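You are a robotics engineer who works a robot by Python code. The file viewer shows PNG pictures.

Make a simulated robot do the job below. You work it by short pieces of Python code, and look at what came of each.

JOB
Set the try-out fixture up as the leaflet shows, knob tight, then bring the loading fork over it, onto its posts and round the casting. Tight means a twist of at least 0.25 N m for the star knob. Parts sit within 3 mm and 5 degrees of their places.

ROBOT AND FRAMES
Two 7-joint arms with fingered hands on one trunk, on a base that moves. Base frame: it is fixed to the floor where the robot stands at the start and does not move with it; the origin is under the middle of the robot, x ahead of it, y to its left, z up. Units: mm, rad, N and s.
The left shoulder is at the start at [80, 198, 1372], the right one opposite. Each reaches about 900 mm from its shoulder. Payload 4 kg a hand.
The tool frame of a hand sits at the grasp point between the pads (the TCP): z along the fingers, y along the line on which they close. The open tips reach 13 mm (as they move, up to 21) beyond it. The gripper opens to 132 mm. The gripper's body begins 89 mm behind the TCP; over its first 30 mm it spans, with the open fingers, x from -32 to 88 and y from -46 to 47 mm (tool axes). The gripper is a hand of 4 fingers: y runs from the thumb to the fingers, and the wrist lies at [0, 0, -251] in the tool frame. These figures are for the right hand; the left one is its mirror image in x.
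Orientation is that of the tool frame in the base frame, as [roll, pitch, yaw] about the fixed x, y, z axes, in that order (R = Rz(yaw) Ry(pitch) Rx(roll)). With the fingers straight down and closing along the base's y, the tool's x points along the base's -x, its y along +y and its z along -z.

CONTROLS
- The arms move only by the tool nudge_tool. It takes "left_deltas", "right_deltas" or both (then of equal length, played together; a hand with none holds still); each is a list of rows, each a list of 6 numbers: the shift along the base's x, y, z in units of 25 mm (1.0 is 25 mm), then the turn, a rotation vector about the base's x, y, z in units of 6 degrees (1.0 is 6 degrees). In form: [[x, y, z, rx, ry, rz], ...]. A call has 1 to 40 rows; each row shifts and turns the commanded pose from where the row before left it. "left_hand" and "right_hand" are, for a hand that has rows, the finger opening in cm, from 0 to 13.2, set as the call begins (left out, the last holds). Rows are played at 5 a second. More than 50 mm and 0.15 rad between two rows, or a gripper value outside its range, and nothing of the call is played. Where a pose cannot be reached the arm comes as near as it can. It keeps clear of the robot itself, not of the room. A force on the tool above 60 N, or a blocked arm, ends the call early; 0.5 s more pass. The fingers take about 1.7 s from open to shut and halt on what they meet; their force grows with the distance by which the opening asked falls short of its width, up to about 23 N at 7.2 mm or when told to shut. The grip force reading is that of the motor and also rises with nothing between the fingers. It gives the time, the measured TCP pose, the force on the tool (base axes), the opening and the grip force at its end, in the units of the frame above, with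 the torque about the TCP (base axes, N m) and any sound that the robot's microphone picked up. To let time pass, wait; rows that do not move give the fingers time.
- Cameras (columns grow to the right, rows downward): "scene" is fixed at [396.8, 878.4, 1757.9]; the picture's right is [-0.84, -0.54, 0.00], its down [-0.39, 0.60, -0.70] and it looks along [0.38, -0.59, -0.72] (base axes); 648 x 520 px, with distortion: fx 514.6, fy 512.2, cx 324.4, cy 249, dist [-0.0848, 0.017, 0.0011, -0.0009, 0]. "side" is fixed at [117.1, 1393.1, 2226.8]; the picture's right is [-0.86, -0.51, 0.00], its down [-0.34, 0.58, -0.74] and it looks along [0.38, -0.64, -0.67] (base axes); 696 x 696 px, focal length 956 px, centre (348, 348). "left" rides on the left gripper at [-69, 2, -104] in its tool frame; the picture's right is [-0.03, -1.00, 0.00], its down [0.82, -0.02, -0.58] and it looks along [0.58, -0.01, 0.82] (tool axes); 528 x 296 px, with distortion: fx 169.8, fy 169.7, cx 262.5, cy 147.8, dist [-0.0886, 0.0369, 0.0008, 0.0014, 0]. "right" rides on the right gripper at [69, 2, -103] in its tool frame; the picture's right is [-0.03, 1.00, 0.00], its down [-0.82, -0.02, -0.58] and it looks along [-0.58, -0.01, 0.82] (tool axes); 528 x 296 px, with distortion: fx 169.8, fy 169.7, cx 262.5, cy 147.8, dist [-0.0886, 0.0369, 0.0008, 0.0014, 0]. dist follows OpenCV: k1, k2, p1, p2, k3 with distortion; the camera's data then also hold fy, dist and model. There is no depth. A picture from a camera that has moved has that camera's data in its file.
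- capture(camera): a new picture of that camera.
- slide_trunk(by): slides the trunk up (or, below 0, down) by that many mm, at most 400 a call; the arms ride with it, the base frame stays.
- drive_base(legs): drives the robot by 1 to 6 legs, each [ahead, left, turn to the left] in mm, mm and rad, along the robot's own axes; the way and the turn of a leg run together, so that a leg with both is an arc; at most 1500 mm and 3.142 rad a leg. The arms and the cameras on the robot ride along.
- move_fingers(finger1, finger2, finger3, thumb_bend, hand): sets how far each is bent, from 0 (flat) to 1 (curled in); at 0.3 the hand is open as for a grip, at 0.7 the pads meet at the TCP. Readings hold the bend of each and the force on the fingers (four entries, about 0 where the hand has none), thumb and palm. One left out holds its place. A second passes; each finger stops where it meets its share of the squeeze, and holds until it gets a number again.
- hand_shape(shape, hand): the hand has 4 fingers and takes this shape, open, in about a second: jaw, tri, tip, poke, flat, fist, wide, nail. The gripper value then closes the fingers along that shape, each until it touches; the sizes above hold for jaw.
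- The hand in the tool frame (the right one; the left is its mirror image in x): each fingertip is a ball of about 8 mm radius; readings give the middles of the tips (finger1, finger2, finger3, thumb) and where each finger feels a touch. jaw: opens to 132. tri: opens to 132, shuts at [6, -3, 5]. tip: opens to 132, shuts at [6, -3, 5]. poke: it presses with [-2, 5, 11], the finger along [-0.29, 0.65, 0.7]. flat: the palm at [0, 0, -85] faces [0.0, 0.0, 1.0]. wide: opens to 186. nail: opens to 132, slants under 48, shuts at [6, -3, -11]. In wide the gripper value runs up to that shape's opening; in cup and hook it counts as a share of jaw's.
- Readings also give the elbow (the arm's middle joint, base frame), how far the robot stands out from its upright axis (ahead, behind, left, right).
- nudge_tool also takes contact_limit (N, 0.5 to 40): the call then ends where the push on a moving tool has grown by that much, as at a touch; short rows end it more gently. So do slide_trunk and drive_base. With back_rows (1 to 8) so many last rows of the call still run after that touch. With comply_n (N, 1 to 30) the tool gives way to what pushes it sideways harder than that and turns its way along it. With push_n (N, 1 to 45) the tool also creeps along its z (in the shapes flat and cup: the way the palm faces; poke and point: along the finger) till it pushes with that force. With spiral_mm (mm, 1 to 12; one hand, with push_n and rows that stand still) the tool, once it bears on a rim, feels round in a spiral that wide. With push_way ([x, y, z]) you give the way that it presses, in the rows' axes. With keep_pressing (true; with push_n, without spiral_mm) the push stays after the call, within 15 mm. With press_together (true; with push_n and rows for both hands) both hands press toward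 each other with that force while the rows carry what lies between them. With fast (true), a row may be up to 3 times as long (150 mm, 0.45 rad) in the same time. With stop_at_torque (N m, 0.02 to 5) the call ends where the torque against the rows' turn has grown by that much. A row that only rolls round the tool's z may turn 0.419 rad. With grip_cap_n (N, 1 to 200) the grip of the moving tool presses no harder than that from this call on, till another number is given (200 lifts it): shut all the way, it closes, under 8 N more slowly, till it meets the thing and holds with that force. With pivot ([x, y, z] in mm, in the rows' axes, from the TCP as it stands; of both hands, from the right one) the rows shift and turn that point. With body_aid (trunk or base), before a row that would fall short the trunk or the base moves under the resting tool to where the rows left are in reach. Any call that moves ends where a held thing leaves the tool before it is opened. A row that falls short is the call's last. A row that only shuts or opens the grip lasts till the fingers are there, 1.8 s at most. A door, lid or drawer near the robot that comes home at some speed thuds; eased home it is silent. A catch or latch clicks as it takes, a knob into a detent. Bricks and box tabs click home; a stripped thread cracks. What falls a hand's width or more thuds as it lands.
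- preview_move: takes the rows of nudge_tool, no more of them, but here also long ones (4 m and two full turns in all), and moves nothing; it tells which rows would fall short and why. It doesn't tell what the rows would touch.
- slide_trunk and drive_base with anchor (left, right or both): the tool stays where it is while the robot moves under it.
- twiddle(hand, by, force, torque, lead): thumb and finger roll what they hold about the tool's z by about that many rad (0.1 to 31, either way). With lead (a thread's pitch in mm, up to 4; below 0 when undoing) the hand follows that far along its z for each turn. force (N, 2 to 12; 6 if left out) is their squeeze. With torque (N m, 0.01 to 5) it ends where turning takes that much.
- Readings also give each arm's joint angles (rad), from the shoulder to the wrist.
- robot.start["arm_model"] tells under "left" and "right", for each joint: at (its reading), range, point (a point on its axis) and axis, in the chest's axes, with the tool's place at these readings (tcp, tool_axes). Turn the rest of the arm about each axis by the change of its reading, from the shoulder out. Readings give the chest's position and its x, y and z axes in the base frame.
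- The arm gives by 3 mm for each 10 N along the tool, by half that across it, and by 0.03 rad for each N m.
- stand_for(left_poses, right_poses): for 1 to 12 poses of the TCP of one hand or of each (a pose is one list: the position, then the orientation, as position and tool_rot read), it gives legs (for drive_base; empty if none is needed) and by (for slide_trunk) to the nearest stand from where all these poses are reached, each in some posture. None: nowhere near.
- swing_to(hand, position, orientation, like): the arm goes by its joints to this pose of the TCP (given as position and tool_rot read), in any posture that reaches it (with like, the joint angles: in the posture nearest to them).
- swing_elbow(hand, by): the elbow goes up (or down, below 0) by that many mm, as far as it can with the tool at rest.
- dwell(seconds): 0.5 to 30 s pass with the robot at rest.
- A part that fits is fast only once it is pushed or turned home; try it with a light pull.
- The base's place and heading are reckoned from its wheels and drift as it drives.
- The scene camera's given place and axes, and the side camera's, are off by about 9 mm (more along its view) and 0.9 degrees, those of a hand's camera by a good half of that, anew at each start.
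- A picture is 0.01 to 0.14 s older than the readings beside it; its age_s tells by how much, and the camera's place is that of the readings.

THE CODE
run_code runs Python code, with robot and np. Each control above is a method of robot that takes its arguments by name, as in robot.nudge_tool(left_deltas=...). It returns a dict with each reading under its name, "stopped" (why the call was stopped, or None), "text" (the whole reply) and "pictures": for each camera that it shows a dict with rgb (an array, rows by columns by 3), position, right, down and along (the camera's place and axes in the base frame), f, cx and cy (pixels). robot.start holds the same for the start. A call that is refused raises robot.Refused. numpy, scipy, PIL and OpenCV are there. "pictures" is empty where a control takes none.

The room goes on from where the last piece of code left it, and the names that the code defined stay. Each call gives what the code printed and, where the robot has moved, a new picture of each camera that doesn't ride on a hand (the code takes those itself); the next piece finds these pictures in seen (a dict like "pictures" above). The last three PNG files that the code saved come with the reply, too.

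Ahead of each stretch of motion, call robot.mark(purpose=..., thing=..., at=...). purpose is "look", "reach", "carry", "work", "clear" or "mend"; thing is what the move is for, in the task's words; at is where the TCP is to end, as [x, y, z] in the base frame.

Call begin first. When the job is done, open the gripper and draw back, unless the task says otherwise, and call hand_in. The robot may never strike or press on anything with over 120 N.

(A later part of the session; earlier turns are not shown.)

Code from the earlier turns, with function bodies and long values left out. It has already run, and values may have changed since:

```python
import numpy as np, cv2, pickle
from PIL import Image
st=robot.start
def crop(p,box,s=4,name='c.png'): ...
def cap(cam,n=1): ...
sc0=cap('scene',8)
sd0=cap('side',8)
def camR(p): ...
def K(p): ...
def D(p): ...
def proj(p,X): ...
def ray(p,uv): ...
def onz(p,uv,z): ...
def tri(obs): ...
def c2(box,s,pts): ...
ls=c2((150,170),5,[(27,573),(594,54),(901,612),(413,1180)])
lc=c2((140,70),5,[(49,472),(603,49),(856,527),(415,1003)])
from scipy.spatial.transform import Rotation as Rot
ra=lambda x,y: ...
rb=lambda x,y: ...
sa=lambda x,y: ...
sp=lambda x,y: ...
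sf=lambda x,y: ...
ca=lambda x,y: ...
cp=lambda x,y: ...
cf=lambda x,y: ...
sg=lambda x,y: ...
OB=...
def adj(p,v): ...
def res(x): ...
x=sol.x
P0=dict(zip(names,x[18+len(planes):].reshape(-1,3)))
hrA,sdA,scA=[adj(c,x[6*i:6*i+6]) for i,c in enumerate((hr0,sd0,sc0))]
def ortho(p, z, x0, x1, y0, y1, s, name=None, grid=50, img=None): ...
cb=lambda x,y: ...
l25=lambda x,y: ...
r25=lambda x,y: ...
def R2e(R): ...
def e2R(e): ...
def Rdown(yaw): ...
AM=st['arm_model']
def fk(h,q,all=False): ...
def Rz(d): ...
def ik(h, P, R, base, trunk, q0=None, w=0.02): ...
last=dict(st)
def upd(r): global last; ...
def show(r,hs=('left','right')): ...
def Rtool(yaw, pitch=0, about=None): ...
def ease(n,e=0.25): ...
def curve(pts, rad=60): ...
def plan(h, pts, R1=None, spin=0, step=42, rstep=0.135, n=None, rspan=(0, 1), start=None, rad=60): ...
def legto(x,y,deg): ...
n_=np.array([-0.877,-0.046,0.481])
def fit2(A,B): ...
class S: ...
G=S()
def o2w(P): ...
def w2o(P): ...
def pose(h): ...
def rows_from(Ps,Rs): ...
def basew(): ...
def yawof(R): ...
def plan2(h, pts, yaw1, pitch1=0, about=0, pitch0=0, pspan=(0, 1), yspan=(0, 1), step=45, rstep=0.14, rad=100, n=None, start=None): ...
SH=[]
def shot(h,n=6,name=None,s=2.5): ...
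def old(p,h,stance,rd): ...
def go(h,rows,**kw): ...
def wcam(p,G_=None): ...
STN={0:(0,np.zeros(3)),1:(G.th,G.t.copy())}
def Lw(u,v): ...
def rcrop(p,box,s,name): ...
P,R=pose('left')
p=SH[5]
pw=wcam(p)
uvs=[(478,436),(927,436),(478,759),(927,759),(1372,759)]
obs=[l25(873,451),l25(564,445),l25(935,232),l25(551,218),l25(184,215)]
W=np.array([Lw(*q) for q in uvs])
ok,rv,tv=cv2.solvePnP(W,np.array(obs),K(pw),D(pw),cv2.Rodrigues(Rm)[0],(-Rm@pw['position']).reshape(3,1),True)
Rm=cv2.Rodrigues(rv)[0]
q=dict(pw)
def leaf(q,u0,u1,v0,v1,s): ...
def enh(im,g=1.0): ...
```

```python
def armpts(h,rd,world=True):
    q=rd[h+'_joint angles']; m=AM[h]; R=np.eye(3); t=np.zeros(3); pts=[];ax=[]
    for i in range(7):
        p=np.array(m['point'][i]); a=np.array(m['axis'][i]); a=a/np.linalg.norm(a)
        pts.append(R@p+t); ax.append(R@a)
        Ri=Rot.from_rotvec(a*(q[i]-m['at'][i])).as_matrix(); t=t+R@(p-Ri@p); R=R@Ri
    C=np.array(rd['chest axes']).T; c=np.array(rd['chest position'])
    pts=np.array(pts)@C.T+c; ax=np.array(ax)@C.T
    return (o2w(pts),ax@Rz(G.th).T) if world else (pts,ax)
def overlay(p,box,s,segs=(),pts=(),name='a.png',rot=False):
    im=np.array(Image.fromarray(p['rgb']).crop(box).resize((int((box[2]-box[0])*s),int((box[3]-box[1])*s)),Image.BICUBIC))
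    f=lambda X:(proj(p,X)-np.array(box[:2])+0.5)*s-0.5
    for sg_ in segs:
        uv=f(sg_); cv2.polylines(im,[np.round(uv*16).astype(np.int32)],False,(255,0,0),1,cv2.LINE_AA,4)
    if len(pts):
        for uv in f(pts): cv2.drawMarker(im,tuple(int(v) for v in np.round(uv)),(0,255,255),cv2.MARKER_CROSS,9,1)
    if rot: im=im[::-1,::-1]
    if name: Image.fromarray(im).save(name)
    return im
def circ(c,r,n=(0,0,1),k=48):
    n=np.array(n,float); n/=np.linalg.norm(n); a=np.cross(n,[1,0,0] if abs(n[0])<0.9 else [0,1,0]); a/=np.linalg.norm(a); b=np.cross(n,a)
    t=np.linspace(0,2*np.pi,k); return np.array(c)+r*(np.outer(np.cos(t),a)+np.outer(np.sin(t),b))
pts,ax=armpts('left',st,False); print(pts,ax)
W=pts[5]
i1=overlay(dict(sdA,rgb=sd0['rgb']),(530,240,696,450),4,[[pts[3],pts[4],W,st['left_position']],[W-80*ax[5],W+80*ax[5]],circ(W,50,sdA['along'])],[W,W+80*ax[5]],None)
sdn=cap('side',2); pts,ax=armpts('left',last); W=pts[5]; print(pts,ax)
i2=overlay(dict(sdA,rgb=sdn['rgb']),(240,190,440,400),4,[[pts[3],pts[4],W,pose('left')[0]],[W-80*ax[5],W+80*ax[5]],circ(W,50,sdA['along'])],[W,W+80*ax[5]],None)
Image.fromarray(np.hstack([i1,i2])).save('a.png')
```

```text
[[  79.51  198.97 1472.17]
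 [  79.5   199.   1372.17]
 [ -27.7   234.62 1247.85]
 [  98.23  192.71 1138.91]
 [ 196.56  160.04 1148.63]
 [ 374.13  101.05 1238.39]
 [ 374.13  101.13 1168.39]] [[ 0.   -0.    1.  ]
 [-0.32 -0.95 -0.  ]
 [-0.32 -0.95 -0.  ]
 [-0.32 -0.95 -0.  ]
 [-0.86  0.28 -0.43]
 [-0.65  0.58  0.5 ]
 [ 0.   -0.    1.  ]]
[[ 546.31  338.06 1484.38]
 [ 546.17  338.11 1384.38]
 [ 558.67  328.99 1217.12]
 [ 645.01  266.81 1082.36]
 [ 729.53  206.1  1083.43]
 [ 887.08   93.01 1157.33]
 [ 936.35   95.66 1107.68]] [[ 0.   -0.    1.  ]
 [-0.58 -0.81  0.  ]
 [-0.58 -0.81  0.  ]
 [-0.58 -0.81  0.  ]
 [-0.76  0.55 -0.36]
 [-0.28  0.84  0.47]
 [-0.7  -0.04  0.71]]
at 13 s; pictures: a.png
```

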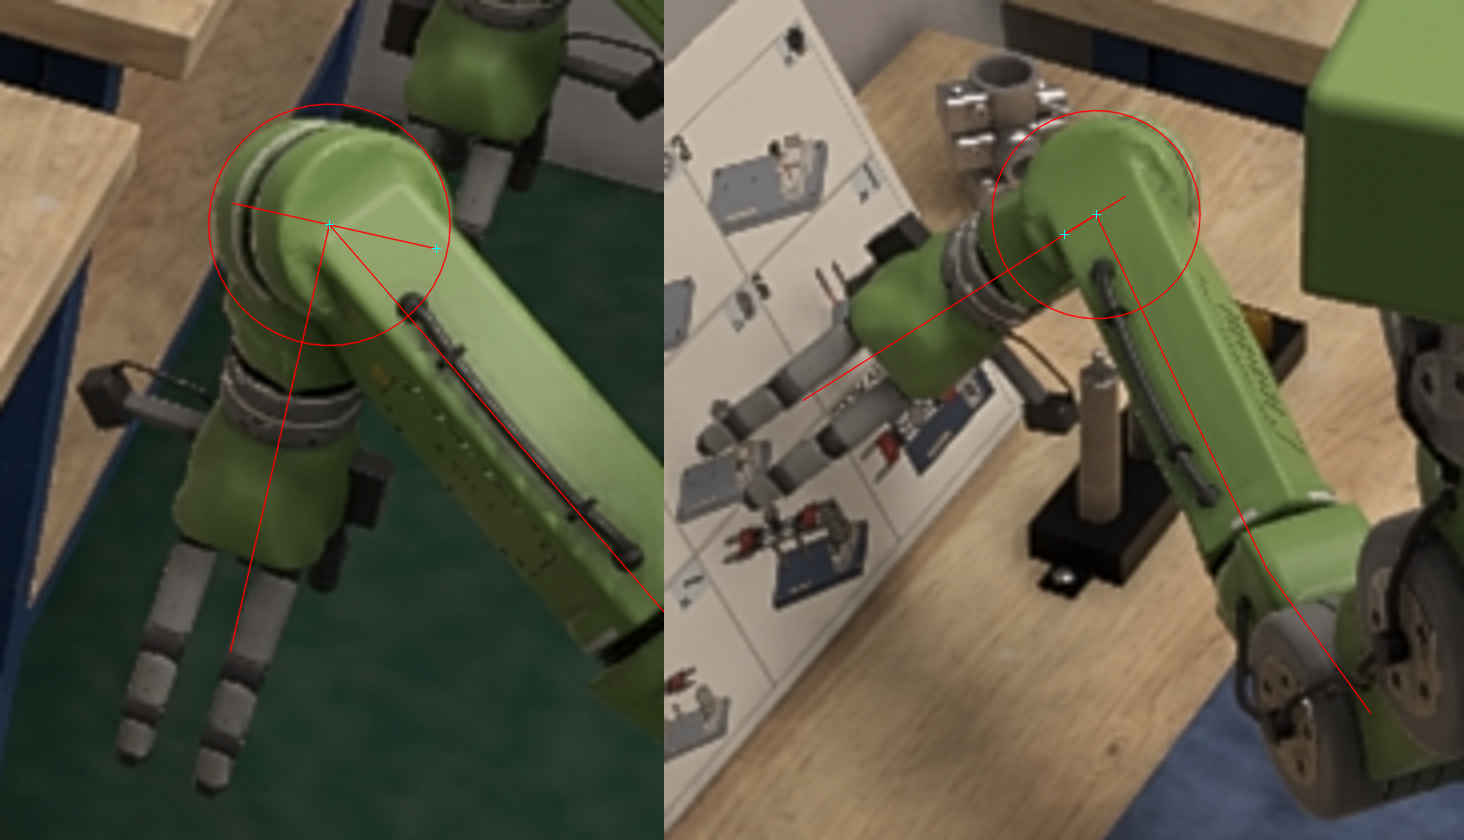

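```python
robot.mark(purpose='reach',thing='star knob',at=list(map(float,w2o([1169,402,866]))))
r=upd(robot.hand_shape(shape='tip',hand='left')); print(r['left_fingertips'],r['left_grip_width'],r['left_bend'])
rows=plan2('left',[[1020,200,1030],[1055,420,1080],[1135,420,1080]],183,0,3,pitch0=45,pspan=(0.05,0.7),rad=70,step=40)
print(len(rows)); pv=robot.preview_move(left_deltas=rows); print(pv['text'])
if 'every row' in pv['text']:
    r=go('left',rows,left_hand=5.2); print(r['left_fingertips'],r['left_bend'])
    p=shot('left',6,'a.png')
```

```text
[[-18.0, 74.0, 4.7], [19.0, 74.1, 5.3], [17.5, -73.6, 4.8], [-18.1, -74.1, 4.9]] 131.7 [0.3, 0.3, 0.3, 0.3]
52
Traceback (most recent call last):
  File "code21", line 5, in <module>
    print(len(rows)); pv=robot.preview_move(left_deltas=rows); print(pv['text'])
                         ~~~~~~~~~~~~~~~~~~^^^^^^^^^^^^^^^^^^
Refused: the rows must be a list of 1 to 40 entries
at 14 s; pictures: scene, side
```

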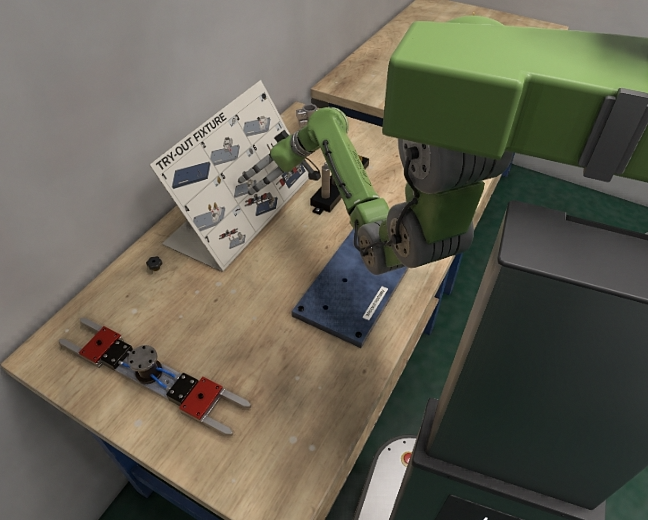

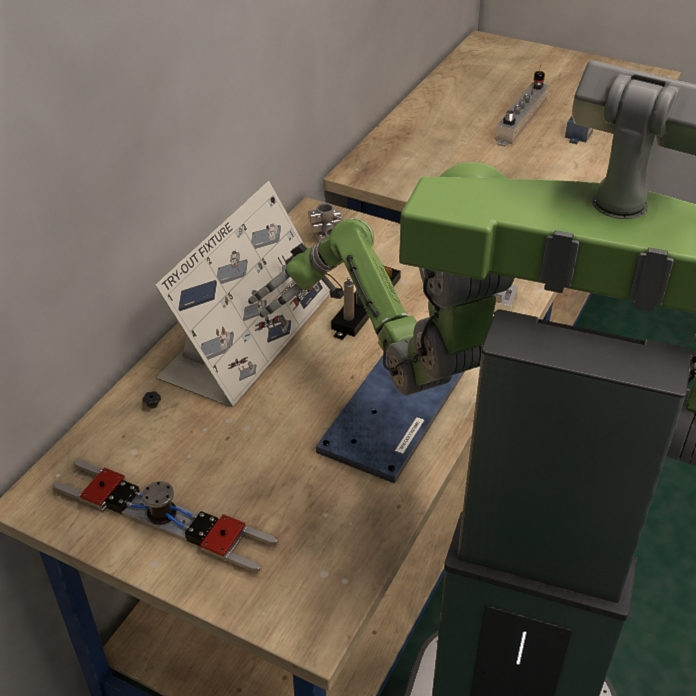

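```python
_plan2=plan2
def plan2(h,pts,yaw1,pitch1=0,about=0,pitch0=0,long=False,start=None,**kw):
    R0=(start if start is not None else pose(h))[1]
    y0=yawof((Rtool(0,pitch0,about)@Rdown(0).T).T@R0); d=(yaw1-y0+180)%360-180
    if long: d=d-360*np.sign(d)
    print('yaw turn',round(d,1))
    return _plan2(h,pts,y0+d,pitch1,about,pitch0,start=start,**kw)
def safe(h,rows,**kw):
    pv=robot.preview_move(**{h+'_deltas':rows})
    if 'every row is in reach' not in pv['text']: print(pv['text']); raise SystemExit('not in reach')
    print(len(rows),'rows'); return go(h,rows,**kw)
rows=plan2('left',[[1020,200,1030],[1055,420,1080],[1135,420,1080]],183,0,3,pitch0=45,pspan=(0.05,0.7),rad=70,step=40)
r=safe('left',rows,left_hand=5.2); print(r['left_fingertips'],r['left_bend'])
p=shot('left',6,'a.png')
```

```text
yaw turn -0.0
12 rows
stopped: None | clock 17.8
left pos [1144.1  372.4 1077.7] rot [-179.91   -0.11   -0.17] F [-0.2, -0.4, -0.7] T [-0.01, -0.01, 0.02] w 51.4 g 0.0
   q [1.504, 0.836, 0.433, 0.63, 2.208, 2.431, 0.55] elbow [841.1, 347.3, 1268.4]
base [336.8, 374.6, -1.422] chest [342.3, 369.2, 1394.2]
TEXT: left joints allow a turn about the tool's z of: [3.665, -2.618]
world [1138.01  420.54 1077.7 ] yaw -177.17 z-axis [0.0019, 0.0017, -1.0]
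[[-17.0, 34.9, 4.9], [17.8, 34.6, 5.7], [17.9, -34.2, 4.2], [-18.0, -34.4, 4.9]] [0.54, 0.54, 0.54, 0.54]
shot 6
at 18 s; pictures: scene, side, a.png
```

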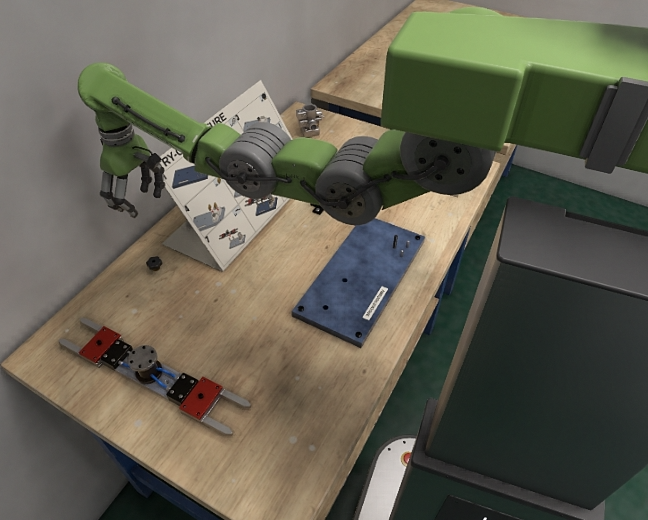

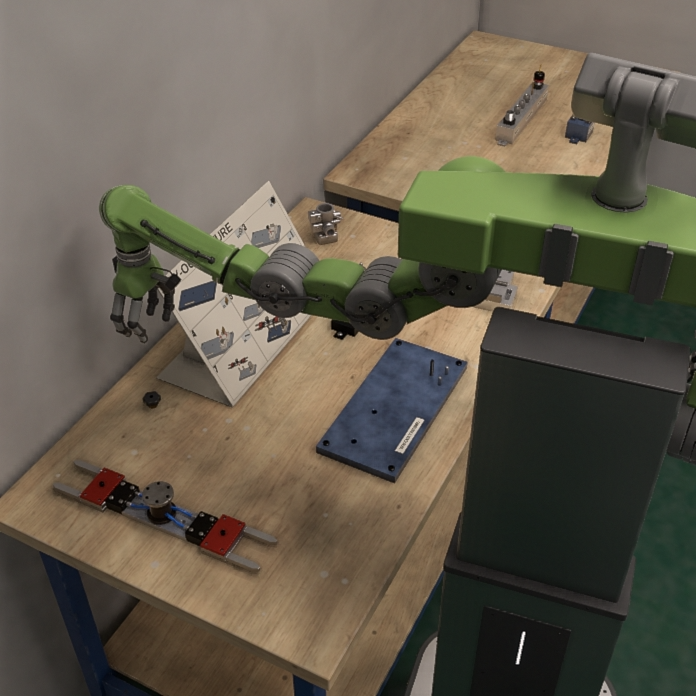

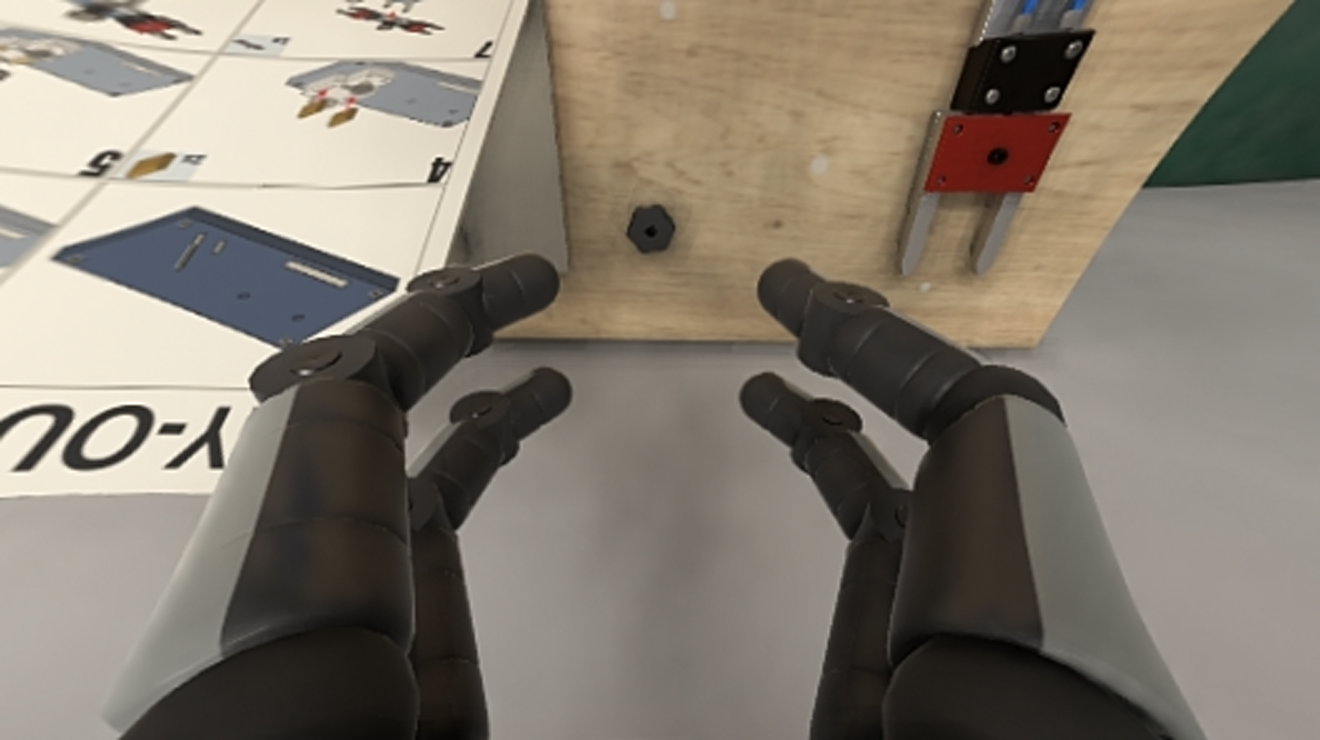

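```python
for p in SH:
    R=e2R(p['rot']); print(p['id'],p['hand'],R.T@(p['position']-p['tcp']),np.degrees(Rot.from_matrix(R.T@camR(p).T).as_euler('xyz')))
crop(SH[6],(180,60,350,180),8,'a.png'); crop(SH[6],(310,0,480,150),8,'b.png')
```

```text
0 right [  68.11    2.65 -102.89] [-35.38  -0.02  91.42]
1 left [ -70.5    0.6 -102.3] [-35.32  -0.08 -91.52]
2 left [ -71.79    1.99 -103.47] [-35.33  -0.01 -91.41]
3 right [  71.66    2.71 -102.18] [-35.32   0.03  91.56]
4 left [ -68.67    3.34 -102.44] [-35.37   0.01 -91.44]
5 left [ -69.47    2.22 -101.02] [-35.3   -0.02 -91.41]
6 left [ -68.29    3.34 -102.44] [-35.25  -0.1  -91.4 ]
at 18 s; pictures: a.png, b.png
```

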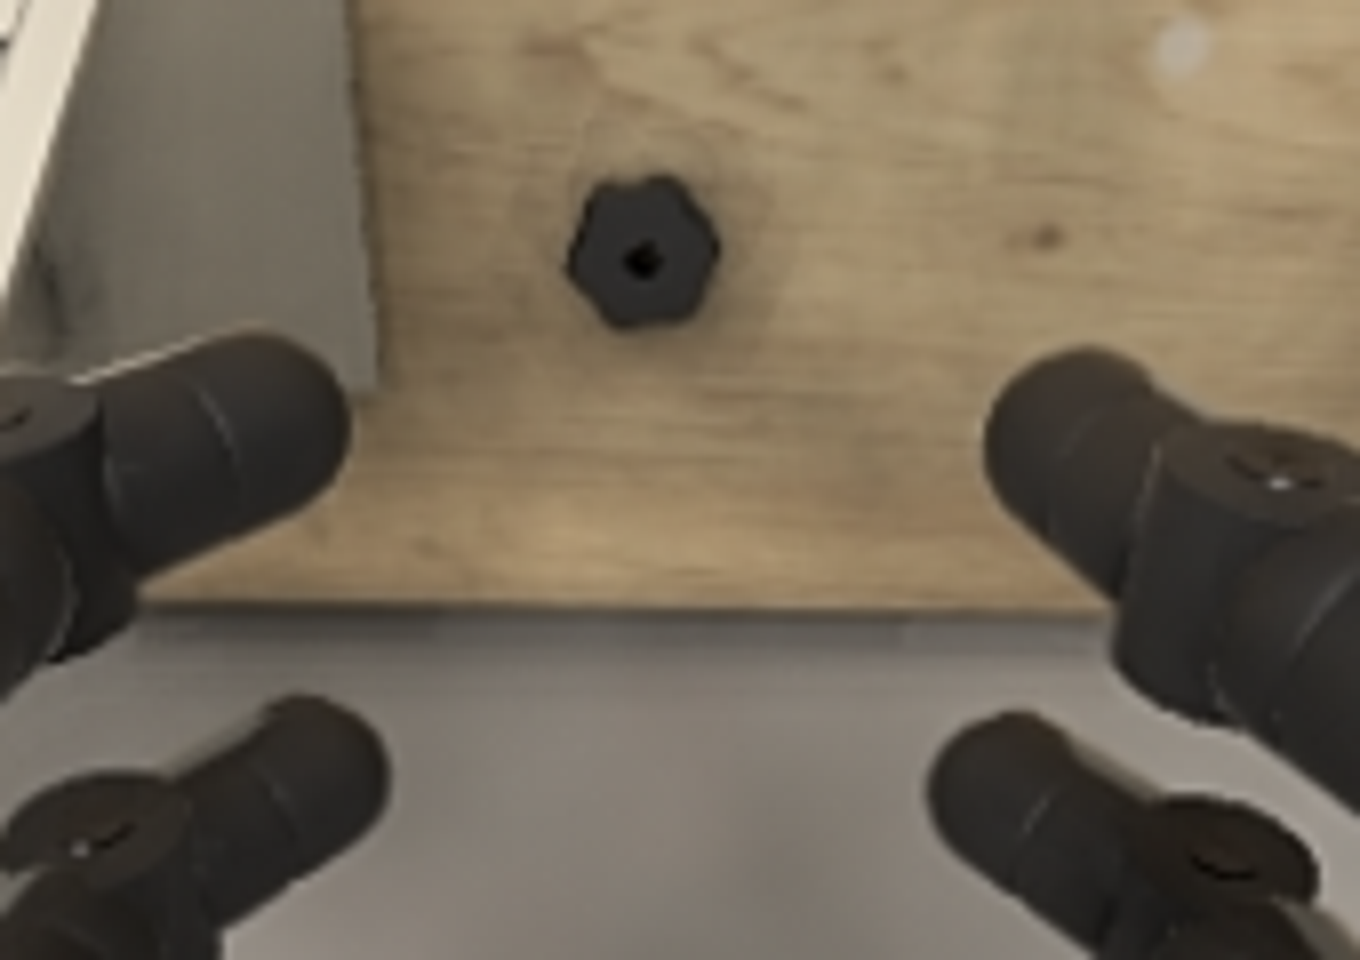

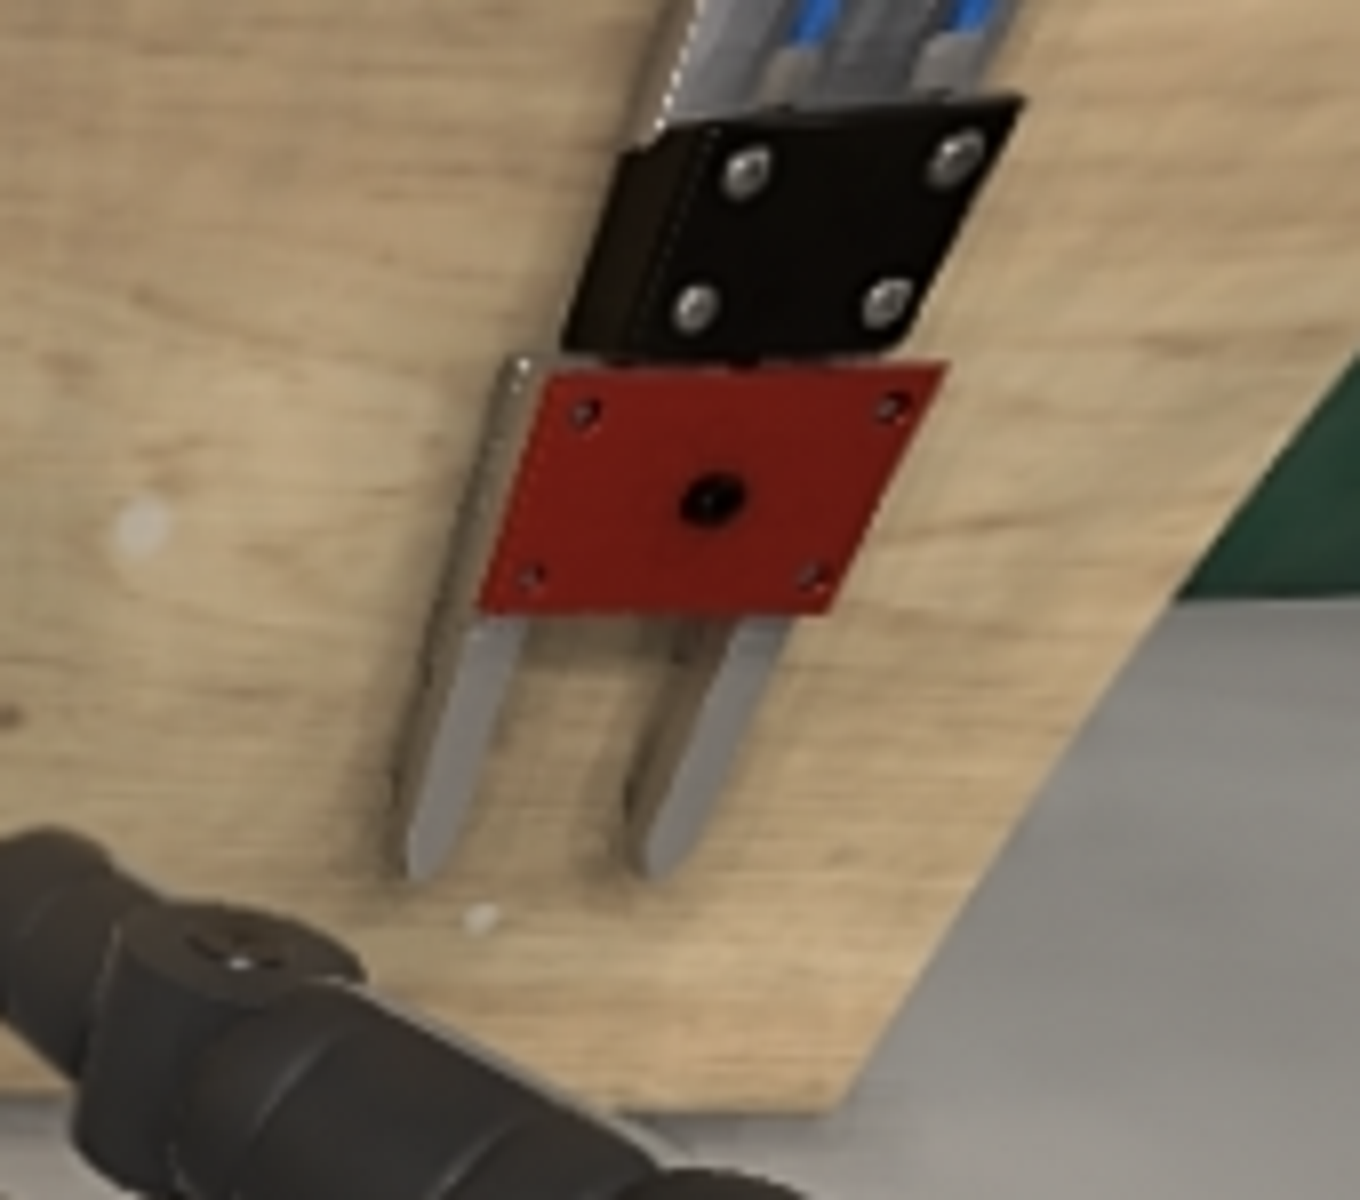

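```python
C0=np.array(st['chest axes']); c0=np.array(st['chest position'])
C1=np.array([[0.1506,-0.9886,-0.0009],[0.9886,0.1506,0.0015],[-0.0013,-0.0011,1.0]]); c1=np.array([336.5,368.7,1372.1])
for a,b in((0,3),(1,2)):
    print('cam',C0@(SH[a]['position']-c0),C1@(SH[b]['position']-c1),'tcp',C0@(SH[a]['tcp']-c0),C1@(SH[b]['tcp']-c1))
    print(np.degrees(Rot.from_matrix((C0@camR(SH[a]).T).T@(C1@camR(SH[b]).T)).as_rotvec()))
print(AM['right']['tcp'],AM['left']['tcp'])
C=np.array(last['chest axes']); c=np.array(last['chest position'])
Pf,Rf=fk('left',last['left_joint angles']); print(Pf, C@(SH[6]['tcp']-c), Rf.T@(C@(SH[6]['position']-c)-Pf))
```

```text
cam [ 316.81 -247.18 -280.78] [ 314.24 -245.41 -283.06] tcp [ 384.72 -249.92 -383.8 ] [ 385.69 -247.93 -385.4 ]
[0.07 0.08 0.05]
cam [ 445.11   98.02 -282.24] [ 446.63  101.72 -281.65] tcp [ 374.72   97.48 -384.62] [ 374.83   99.77 -385.11]
[-0.08  0.01  0.03]
[384.0, -247.9, -384.2] [373.6, 99.7, -384.3]
[ 118.33  793.78 -315.03] [ 118.    793.74 -314.9 ] [ -68.34    3.12 -102.59]
at 18 s; pictures: none, as the robot has not moved
```

```python
from scipy.ndimage import map_coordinates, gaussian_filter
def nomHE(h):
    s=1 if h=='right' else -1
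    Rc=Rot.from_euler('xyz',[-35.33,0,91.47*s],degrees=True).as_matrix()  # columns: right, down, along in the tool frame
    return np.array([69.3*s,2.3,-102.7]),Rc
HE={h:nomHE(h) for h in('left','right')}
def toolcam(p,he=None):
    t,Rc=he if he is not None else HE[p['hand']]; q=dict(p); q['position']=t; q['right'],q['down'],q['along']=Rc.T; return q
def nomtips(p):
    T_=p['tips']; y=np.abs(T_[:,1]).mean(); return np.c_[np.sign(T_[:,0])*18,np.sign(T_[:,1])*y,np.full(4,5.0)]
def tipedges(p,cent=None,span=65,which=range(4),dirs=None,win=3.5):
    q=toolcam(p); out=[]; g=gaussian_filter(p['rgb'].astype(float),(0.5,0.5,0)); T_=nomtips(p)
    for i in which:
        c=T_[i]; uv=proj(q,c)[0] if cent is None else np.array(cent[i]); d=np.linalg.norm(c-q['position'])
        v=(c-q['position'])/d; ring=circ(c,8,v,73)[:-1]; ru=proj(q,ring)-proj(q,c)[0]
        back=c+np.array([0,np.sign(c[1])*(0.75 if abs(c[1])<50 else 0.35),-0.7])*10; dd=proj(q,c)[0]-proj(q,back)[0]; dd/=np.linalg.norm(dd)
        for k in range(0,72,2):
            e=ru[k]/np.linalg.norm(ru[k])
            if e@dd<np.cos(np.radians(span)): continue
            ts=np.arange(-win,win+0.01,0.1)+np.linalg.norm(ru[k]); xy=uv+ts[:,None]*e
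            prof=np.stack([map_coordinates(g[...,ch],[xy[:,1],xy[:,0]],order=3) for ch in range(3)],1)
            gr=np.linalg.norm(np.gradient(prof,axis=0),axis=1); j=gr.argmax()
            if 3<j<len(ts)-4 and gr[j]>1.5: out.append((i,xy[j]))
    return out
a8=lambda x,y:c2((180,60),8,[(x,y)])[0]
E6=tipedges(SH[6],[a8(262,418),a8(315,768),a8(1003,788),a8(1070,433)])
E4=tipedges(SH[4],[l25(385,282),l25(424,391),l25(888,402),l25(932,294)],span=55)
E0=tipedges(SH[0],[r25(926,1023),r25(888,1131),r25(435,1138),r25(394,1035)],span=55)
print(SH[0]['tips'],len(E6),len(E4),len(E0))
def showedges(p,E,box,s):
    im=np.array(crop(p,box,s,'tmp.jpg'))
    for i,uv in E: cv2.circle(im,tuple(int(v) for v in (uv-np.array(box[:2])+0.5)*s),1,(255,0,0),-1)
    return im
Image.fromarray(np.vstack([showedges(SH[k],E,(135,95,395,175),5) for k,E in((6,E6),(4,E4),(0,E0))])).save('a.png')
```

```text
[[ 18.3  73.9   4.9]
 [-18.8  73.5   5.2]
 [-18.  -74.1   6.1]
 [ 18.4 -74.6   4.9]] 53 46 38
at 18 s; pictures: a.png
```

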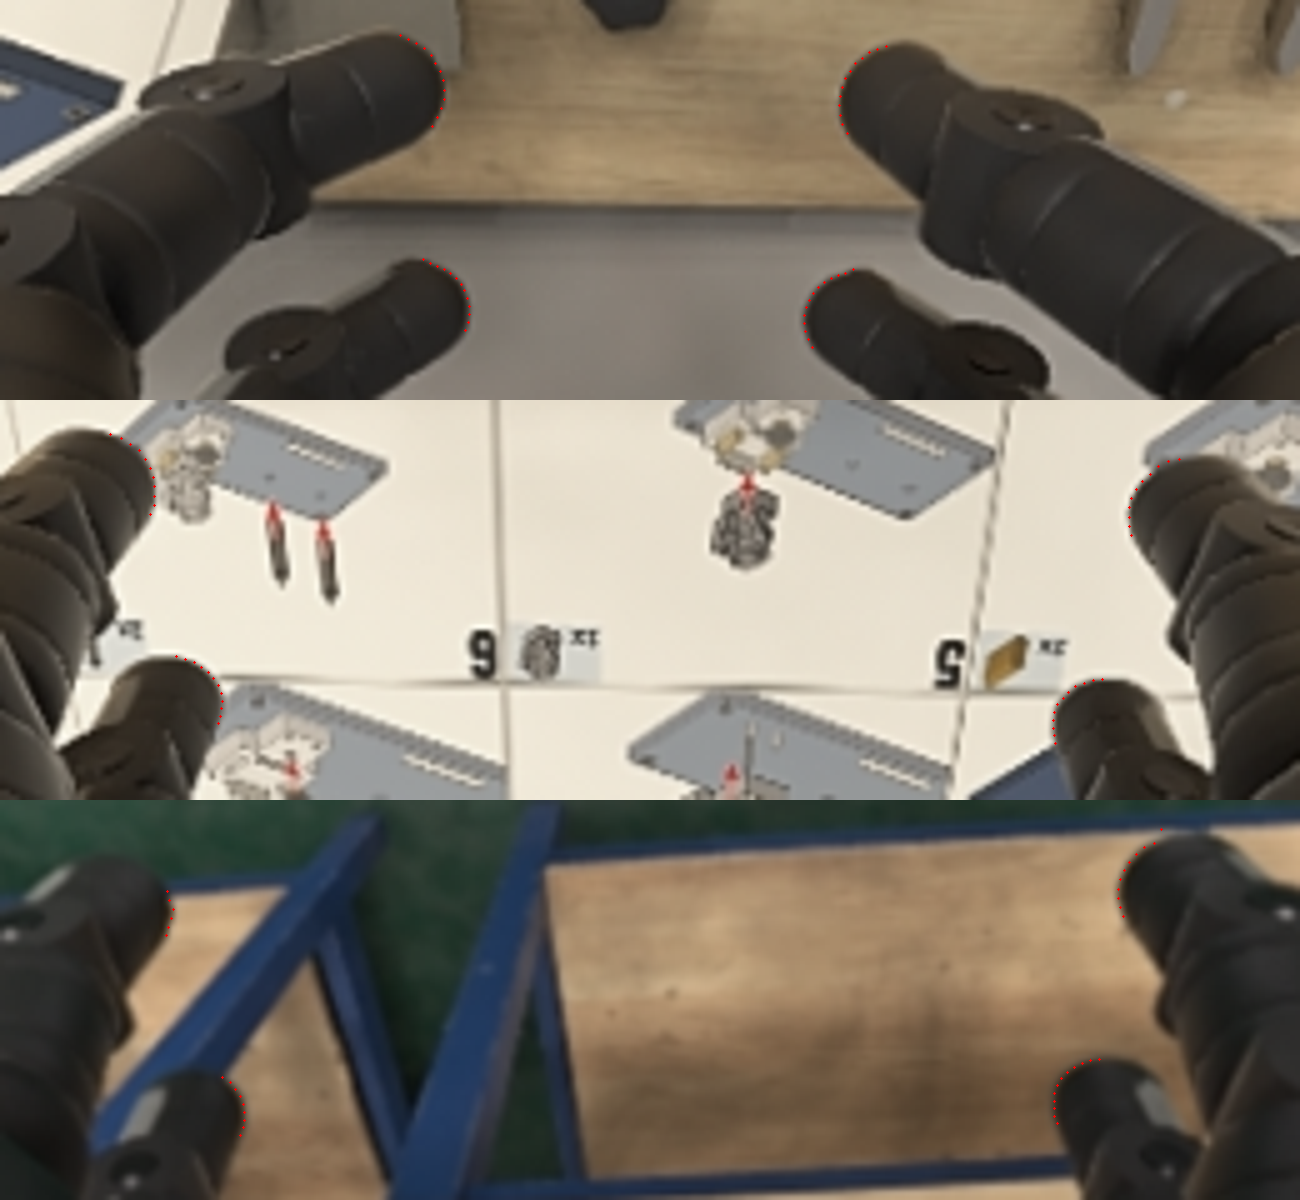

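```python
from scipy.sparse import lil_matrix
OBS=[]; PTS={}; PLN={}; TIPE={}; ZP={}; CON=[]
for n,v in OB.items():
    PTS[n]=P0[n].copy()
    if v[0]: PLN[n]=v[0]; ZP[v[0]]=P0[n][2]
    for key,uv in zip((0,'side','scene'),v[1:]):
        if uv is not None: OBS.append((key,n,np.array(uv,float),0.35))
TIPE={6:E6,4:E4,0:E0}
FIX={'side':sd0,'scene':sc0}; FV={'side':x[6:12].copy(),'scene':x[12:18].copy()}
HV={'left':np.zeros(6),'right':np.zeros(6)}; SV={0:np.zeros(3),1:np.array([G.t[0],G.t[1],G.th])}; PV={}; TR=np.array([8.0,0.0])
def pj(C,Rm,p,X):
    Y=(X-C)@Rm.T; a=Y[:,0]/Y[:,2]; b=Y[:,1]/Y[:,2]; d=D(p); r2=a*a+b*b; k=1+d[0]*r2+d[1]*r2*r2
    return np.c_[p['f']*(a*k+2*d[2]*a*b+d[3]*(r2+2*a*a))+p['cx'],p.get('fy',p['f'])*(b*k+d[2]*(r2+2*b*b)+2*d[3]*a*b)+p['cy']]
rodr=lambda v:cv2.Rodrigues(np.array(v,float))[0]
def heof(h,v):
    t,Rc=nomHE(h); return t+v[:3],rodr(v[3:])@Rc
def meastool(p):
    if '_mt' not in p:
        t,Rc=nomHE(p['hand']); Ra=e2R(p['rot']); Rb=camR(p).T@Rc.T
        R=rodr(0.5*Rot.from_matrix(Rb@Ra.T).as_rotvec())@Ra
        p['_mt']=(0.5*(p['tcp']+p['position']-R@t),R)
    return p['_mt']
def toolw(p,sv=None,pv=None):
    sv=SV[p['stance']] if sv is None else sv; pv=PV.get(p['id'],np.zeros(6)) if pv is None else pv
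    P,R=meastool(p); B=rodr([0,0,np.radians(sv[2])]); return B@P+np.r_[sv[:2],0]+pv[:3],rodr(pv[3:])@B@R
def camw(key):
    if key in FIX: return adj(FIX[key],FV[key])
    p=SH[key]; P,R=toolw(p); t,Rc=heof(p['hand'],HV[p['hand']]); q=dict(p); q['position']=P+R@t; q['right'],q['down'],q['along']=(R@Rc).T; return q
def add(key,name,uv,sig=0.35,plane=None,z=None,X=None):
    global OBS
    OBS=[o for o in OBS if not(o[0]==key and o[1]==name)]
    if plane: PLN[name]=plane; ZP.setdefault(plane,z)
    if name not in PTS: PTS[name]=np.array(X,float) if X is not None else onz(camw(key),[uv],z if z is not None else ZP[plane])[0]
    OBS.append((key,name,np.array(uv,float),sig))
def BA(verbose=True,thr=0.9):
    keys=list(dict.fromkeys([o[0] for o in OBS])); shots=[k for k in keys if k not in FIX]
    blocks={}; x0=[]
    def reg(k,v): blocks[k]=slice(len(x0),len(x0)+len(v)); x0.extend(np.array(v,float))
    for k in FIX: reg(('F',k),FV[k])
    for h in HV: reg(('H',h),HV[h])
    for s_ in SV: reg(('S',s_),SV[s_])
    for k in shots: reg(('P',k),PV.get(k,np.zeros(6)))
    used=list(dict.fromkeys([o[1] for o in OBS]+[n for c in CON for n in c[0]]))
    for n in used: reg(('X',n),PTS[n])
    for z in {PLN[n] for n in used if n in PLN}: reg(('Z',z),[ZP[z]])
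    reg(('T',0),TR); x0=np.array(x0); terms=[]
    for k in keys:
        ob=[o for o in OBS if o[0]==k]; uv=np.array([o[2] for o in ob]); sg_=np.array([o[3] for o in ob])[:,None]
        if k in FIX:
            def f(v,X,k=k,uv=uv,sg_=sg_):
                p=FIX[k]; Rm=p.setdefault('_R',camR(p))@rodr(v[3:]).T; return (pj(p['position']+v[:3],Rm,p,X)-uv)/sg_
            terms.append(('obs',f,[('F',k)],ob))
        else:
            def f(hv,sv,pv,X,k=k,uv=uv,sg_=sg_):
                p=SH[k]; P,R=toolw(p,sv,pv); t,Rc=heof(p['hand'],hv); return (pj(P+R@t,(R@Rc).T,p,X)-uv)/sg_
            terms.append(('obs',f,[('H',SH[k]['hand']),('S',SH[k]['stance']),('P',k)],ob))
    for k,E in TIPE.items():
        p=SH[k]; q=dict(p,right=np.eye(3)[0],down=np.eye(3)[1],along=np.eye(3)[2]); d=ray(q,[e[1] for e in E]); Tc=nomtips(p)[[e[0] for e in E]]
        def f(hv,tr,p=p,d=d,Tc=Tc):
            t,Rc=heof(p['hand'],hv); dd=d@Rc.T; v=Tc+np.array([0,0,tr[1]])-t; return (np.linalg.norm(np.cross(v,dd),axis=1)-tr[0])/0.9
        terms.append(('gen',f,[('H',p['hand']),('T',0)]))
    terms.append(('gen',lambda tr:np.array([(tr[0]-8)/0.5,tr[1]/0.3]),[('T',0)]))
    for k in FIX: terms.append(('gen',lambda v:v/np.array([6,6,6,.009,.009,.009]),[('F',k)]))
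    for h in HV: terms.append(('gen',lambda v:v/np.array([3,3,3,.005,.005,.005]),[('H',h)]))
    for s_ in SV:
        terms.append(('gen',(lambda v:v/np.array([.01,.01,.001])) if s_==0 else (lambda v,c=SV[s_].copy():(v-c)/np.array([100,100,5])),[('S',s_)]))
    for k in shots: terms.append(('gen',lambda v:v/np.array([.7,.7,.7,.001,.001,.001]),[('P',k)]))
    for n in used:
        if n in PLN: terms.append(('gen',lambda X,z:np.array([(X[2]-z[0])/0.1]),[('X',n),('Z',PLN[n])]))
        terms.append(('gen',lambda X,c=PTS[n].copy():(X-c)/200,[('X',n)]))
    for ns,f in CON: terms.append(('gen',f,[('X',n) for n in ns]))
    xx=x0.copy()
    for it in range(12):
        Hs=np.zeros((len(xx),len(xx))); g=np.zeros(len(xx)); errs=[]; cost=0
        for t in terms:
            args=[xx[blocks[b]].copy() for b in t[2]]
            if t[0]=='obs':
                X=np.array([xx[blocks[('X',o[1])]] for o in t[3]]); args.append(X)
            r0=t[1](*args); cols=[]; Js=[]
            for a,b in zip(args,t[2]):
                for j in range(len(a)):
                    e=1e-5; a[j]+=e; Js.append(((t[1](*args)-r0)/e).ravel()); a[j]-=e; cols.append(blocks[b].start+j)
            w=np.ones(r0.size)
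            if t[0]=='obs':
                dX=[]
                for j in range(3):
                    X[:,j]+=1e-4; dX.append((t[1](*args)-r0)/1e-4); X[:,j]-=1e-4
                for i,o in enumerate(t[3]):
                    for j in range(3):
                        c=np.zeros_like(r0); c[i]=dX[j][i]; Js.append(c.ravel()); cols.append(blocks[('X',o[1])].start+j)
                    errs.append((o[0],o[1],r0[i]*o[3],np.linalg.norm(r0[i])))
                nr=np.linalg.norm(r0,axis=1); w=np.repeat(np.minimum(1,2/np.maximum(nr,1e-9)),2)
            J=np.array(Js).T; cols=np.array(cols); r0=r0.ravel()
            np.add.at(Hs,(cols[:,None],cols[None,:]),J.T@(J*w[:,None])); np.add.at(g,cols,J.T@(w*r0)); cost+=(w*r0*r0).sum()
        dx=-np.linalg.solve(Hs+1e-9*np.eye(len(xx)),g); xx+=dx
        if np.abs(dx).max()<5e-3: break
    global COV,BLK
    COV=np.linalg.inv(Hs); BLK=blocks
    for (a,b),sl in blocks.items():
        v=xx[sl].copy()
        if a=='F': FV[b]=v
        elif a=='H': HV[b]=v; HE[b]=heof(b,v)
        elif a=='S': SV[b]=v
        elif a=='P': PV[b]=v
        elif a=='X': PTS[b]=v
        elif a=='Z': ZP[b]=v[0]
        else: TR[:]=v
    G.th=SV[G.stance][2]; G.t=np.r_[SV[G.stance][:2],0]
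    if verbose:
        print('it',it,'cost',round(cost,1),'nobs',len(errs),'tip r,dz',TR)
        for h in HV: sl=blocks[('H',h)]; sd=np.sqrt(np.diag(COV)[sl]); print(h,HV[h][:3],np.degrees(HV[h][3:]),'sd',sd[:3],np.degrees(sd[3:]))
        print('stance',SV[G.stance],'planes',{k:round(float(v),1) for k,v in ZP.items()})
        print('outliers',[(e[0],e[1],e[2].round(1).tolist()) for e in errs if np.linalg.norm(e[2])>thr])
def sd_(n): return np.sqrt(np.diag(COV)[BLK[('X',n)]])
b8=lambda x,y:c2((310,0),8,[(x,y)])[0]
add(2,'b4',l25(316,94),0.5); add(2,'pc4',l25(347,63),0.6)
add('side','s15',sa(930,932),0.5,'t'); add('scene','s15',ca(910,900),0.5); add(2,'s15',l25(400,37),1.2)
for n,a,b,c,z in(('studtop',sp(928,282),cp(813,250),l25(208,233),915),('pinAtop',sp(1029,330),cp(899,291),l25(294,189),890),('pinBtop',sp(981,404),cp(856,357),l25(315,262),890)):
    add('side',n,a,0.5,z=z); add('scene',n,b,0.5); add(2,n,c,1.0)
add(6,'s6',a8(1182,47)); add('side','k3',sf(417,333),0.35,'t'); add('scene','k3',cf(392,253)); add(6,'k3',a8(1047,236))
add(6,'s8',b8(481,917)); add(6,'fr1',b8(714,499),0.6); add(6,'s4',l25(668,10),0.5); add(6,'kn',a8(643,260))
for n,a,b,c in(('r1a',sf(321,489),cf(287,387),b8(476,615)),('r1b',sf(199,632),cf(176,511),b8(830,611)),('r1c',sf(304,678),cf(253,553),b8(949,363)),('r1d',sf(424,528),cf(365,427),b8(551,377))):
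    add('side',n,a,0.4,'red',868); add('scene',n,b,0.4); add(6,n,c,0.4)
Hs_=np.linalg.inv(cv2.getPerspectiveTransform(np.float32(ls),np.float32([(0,0),(1400,0),(1400,1100),(0,1100)])))
Hc_=np.linalg.inv(cv2.getPerspectiveTransform(np.float32(lc),np.float32([(0,0),(1400,0),(1400,1100),(0,1100)])))
hp=lambda H,u,v:(H@[u,v,1])[:2]/(H@[u,v,1])[2]
for n,a,b,o in(('g11',(479,436),(477,432),{4:(821,383),5:(873,451),6:(104,180)}),('g21',(927,436),(927,432),{4:(591,379),5:(564,445)}),('g12',(479,759),(478,752),{4:(845,228),5:(935,232),6:(218,54)}),('g22',(928,759),(929,750),{4:(586,221),5:(551,218)})):
    add('side',n,hp(Hs_,*a),0.5,X=Lw(*a)); add('scene',n,hp(Hc_,*b),0.5)
    for k,uv in o.items(): add(k,n,l25(*uv),0.6)
add(4,'L2',l25(270,3),0.8)
BA()
for n in('kn','L0','L3','studtop','pinAtop','pinBtop','b4','fr1','nh3'): print(n,PTS[n],sd_(n))
```

```text
it 6 cost 128.1 nobs 160 tip r,dz [ 8.32 -0.15]
left [ 6.06 -2.32  5.65] [-0.73 -0.27  0.19] sd [0.46 0.42 0.56] [0.15 0.2  0.12]
right [-4.59  0.11  2.95] [ 0.62  0.09 -0.23] sd [0.5  0.51 0.6 ] [0.13 0.15 0.17]
stance [ 18.37 -19.72   2.81] planes {'t': 839.3, 'n': 866.4, 'p': 859.2, 'b': 860.6, 'L': 1104.7, 'f': 911.1, 'r': 867.7, 'o': 983.4, 'red': 861.8}
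outliers [(2, 's15', [-1.3, -1.1]), (4, 'g11', [-1.1, 0.1]), (5, 'g11', [2.4, -1.4])]
kn [1173.86  402.75  864.41] [3.13 2.85 1.63]
L0 [1177.3   333.74 1104.68] [4.71 4.44 3.68]
L3 [1032.02  321.89  839.32] [2.78 2.5  1.06]
studtop [713.45  53.45 901.31] [2.02 2.14 1.4 ]
pinAtop [688.18  33.18 877.56] [2.01 2.15 1.53]
pinBtop [686.14  70.13 878.29] [2.02 2.17 1.52]
b4 [679.92  -7.66 860.62] [1.89 2.02 1.15]
fr1 [1102.73  632.19  867.72] [3.32 2.8  1.27]
nh3 [ 724.72 -320.52  866.43] [2.48 1.62 1.29]
at 18 s; pictures: none, as the robot has not moved
```

```python
def ontool(p,uv,axis,val):
    q=toolcam(p); d=ray(q,uv); t=(val-q['position'][axis])/d[:,axis]; return q['position']+d*t[:,None]
print('near knuckle disc',ontool(SH[6],[l25(250,385),l25(315,365),l25(376,362),l25(445,283),l25(105,715),l25(1062,410),l25(1205,735)],0,-28))
print('mid plane',ontool(SH[6],[l25(255,410),l25(105,715),l25(1062,415),l25(1205,735)],0,-18))
print(pose('left')[0],toolw(SH[6])[0],PTS['L0'],PTS['L3'])
kn=PTS['kn']; ortho(camw(6),kn[2],kn[0]-30,kn[0]+30,kn[1]-30,kn[1]+30,12,'a.png',10);
```

```text
near knuckle disc [[-28.    56.91 -52.89]
 [-28.    51.06 -47.67]
 [-28.    42.1  -46.5 ]
 [-28.    43.98 -17.38]
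 [-28.    35.65 -87.77]
 [-28.   -56.16 -53.81]
 [-28.   -37.03 -87.33]]
mid plane [[-18.    66.63 -46.98]
 [-18.    45.77 -85.14]
 [-18.   -70.98 -42.92]
 [-18.   -47.53 -84.57]]
[1142.86  408.26 1077.7 ] [1143.13  407.82 1078.21] [1177.3   333.74 1104.68] [1032.02  321.89  839.32]
at 18 s; pictures: a.png
```

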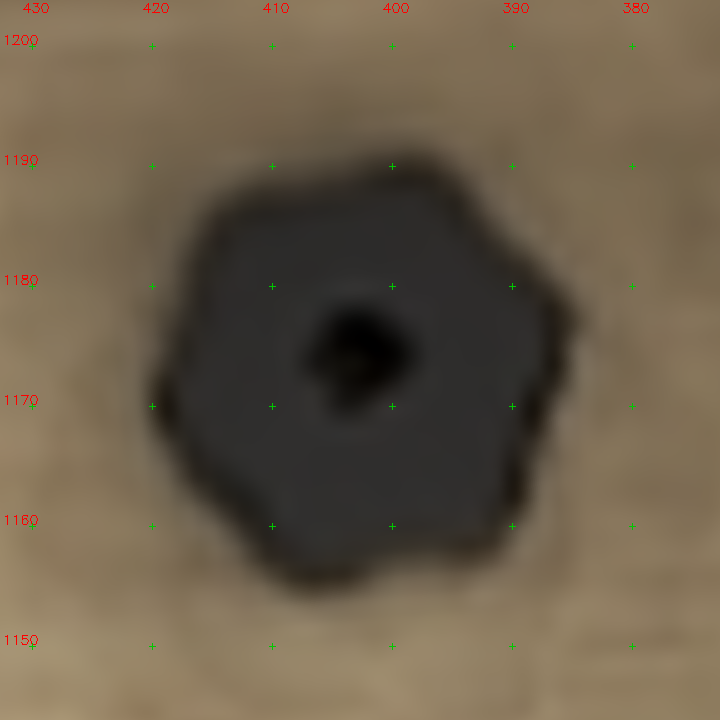

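```python
r=safe('left',plan2('left',[[1155,432,1078]],191.5,step=20))
r=upd(robot.slide_trunk(by=-168)); show(r); print(pose('left')[0])
p=shot('left',6,'a.png')
```

```text
yaw turn 8.9
2 rows
stopped: None | clock 19.1
left pos [1154.9  395.  1077.4] rot [179.68   0.17   8.71] F [0.9, 0.7, 0.3] T [-0.01, 0.0, 0.01] w 51.4 g 0.0
   q [1.545, 0.969, 0.284, 0.613, 2.257, 2.374, 0.709] elbow [854.7, 358.5, 1277.1]
base [336.8, 374.6, -1.422] chest [341.9, 369.7, 1390.6]
TEXT: left joints allow a turn about the tool's z of: [3.84, -2.269]
world [1152.54  431.36 1077.4 ] yaw -168.48 z-axis [-0.0018, -0.0061, -1.0]
stopped: None | clock 21.6
left pos [1155.6  396.   911.3] rot [179.68   0.06   8.71] F [0.3, -0.4, -0.3] T [-0.01, 0.0, -0.01] w 51.4 g 0.0
   q [1.545, 0.979, 0.244, 0.649, 2.248, 2.388, 0.7] elbow [852.6, 359.5, 1109.2]
right pos [153.1 -48.1 819.8] rot [-179.85   -0.11   98.72] F [0.8, -0.2, 0.1] T [-0.02, -0.01, -0.02] w 131.4 g 0.2
   q [0.168, -0.59, 1.124, 1.524, 1.855, 2.852, 0.115] elbow [156.4, 235.0, 961.3]
base [336.8, 374.6, -1.422] chest [342.1, 369.7, 1224.8]
[1153.19  432.39  911.3 ]
shot 7
at 22 s; pictures: scene, side, a.png
```

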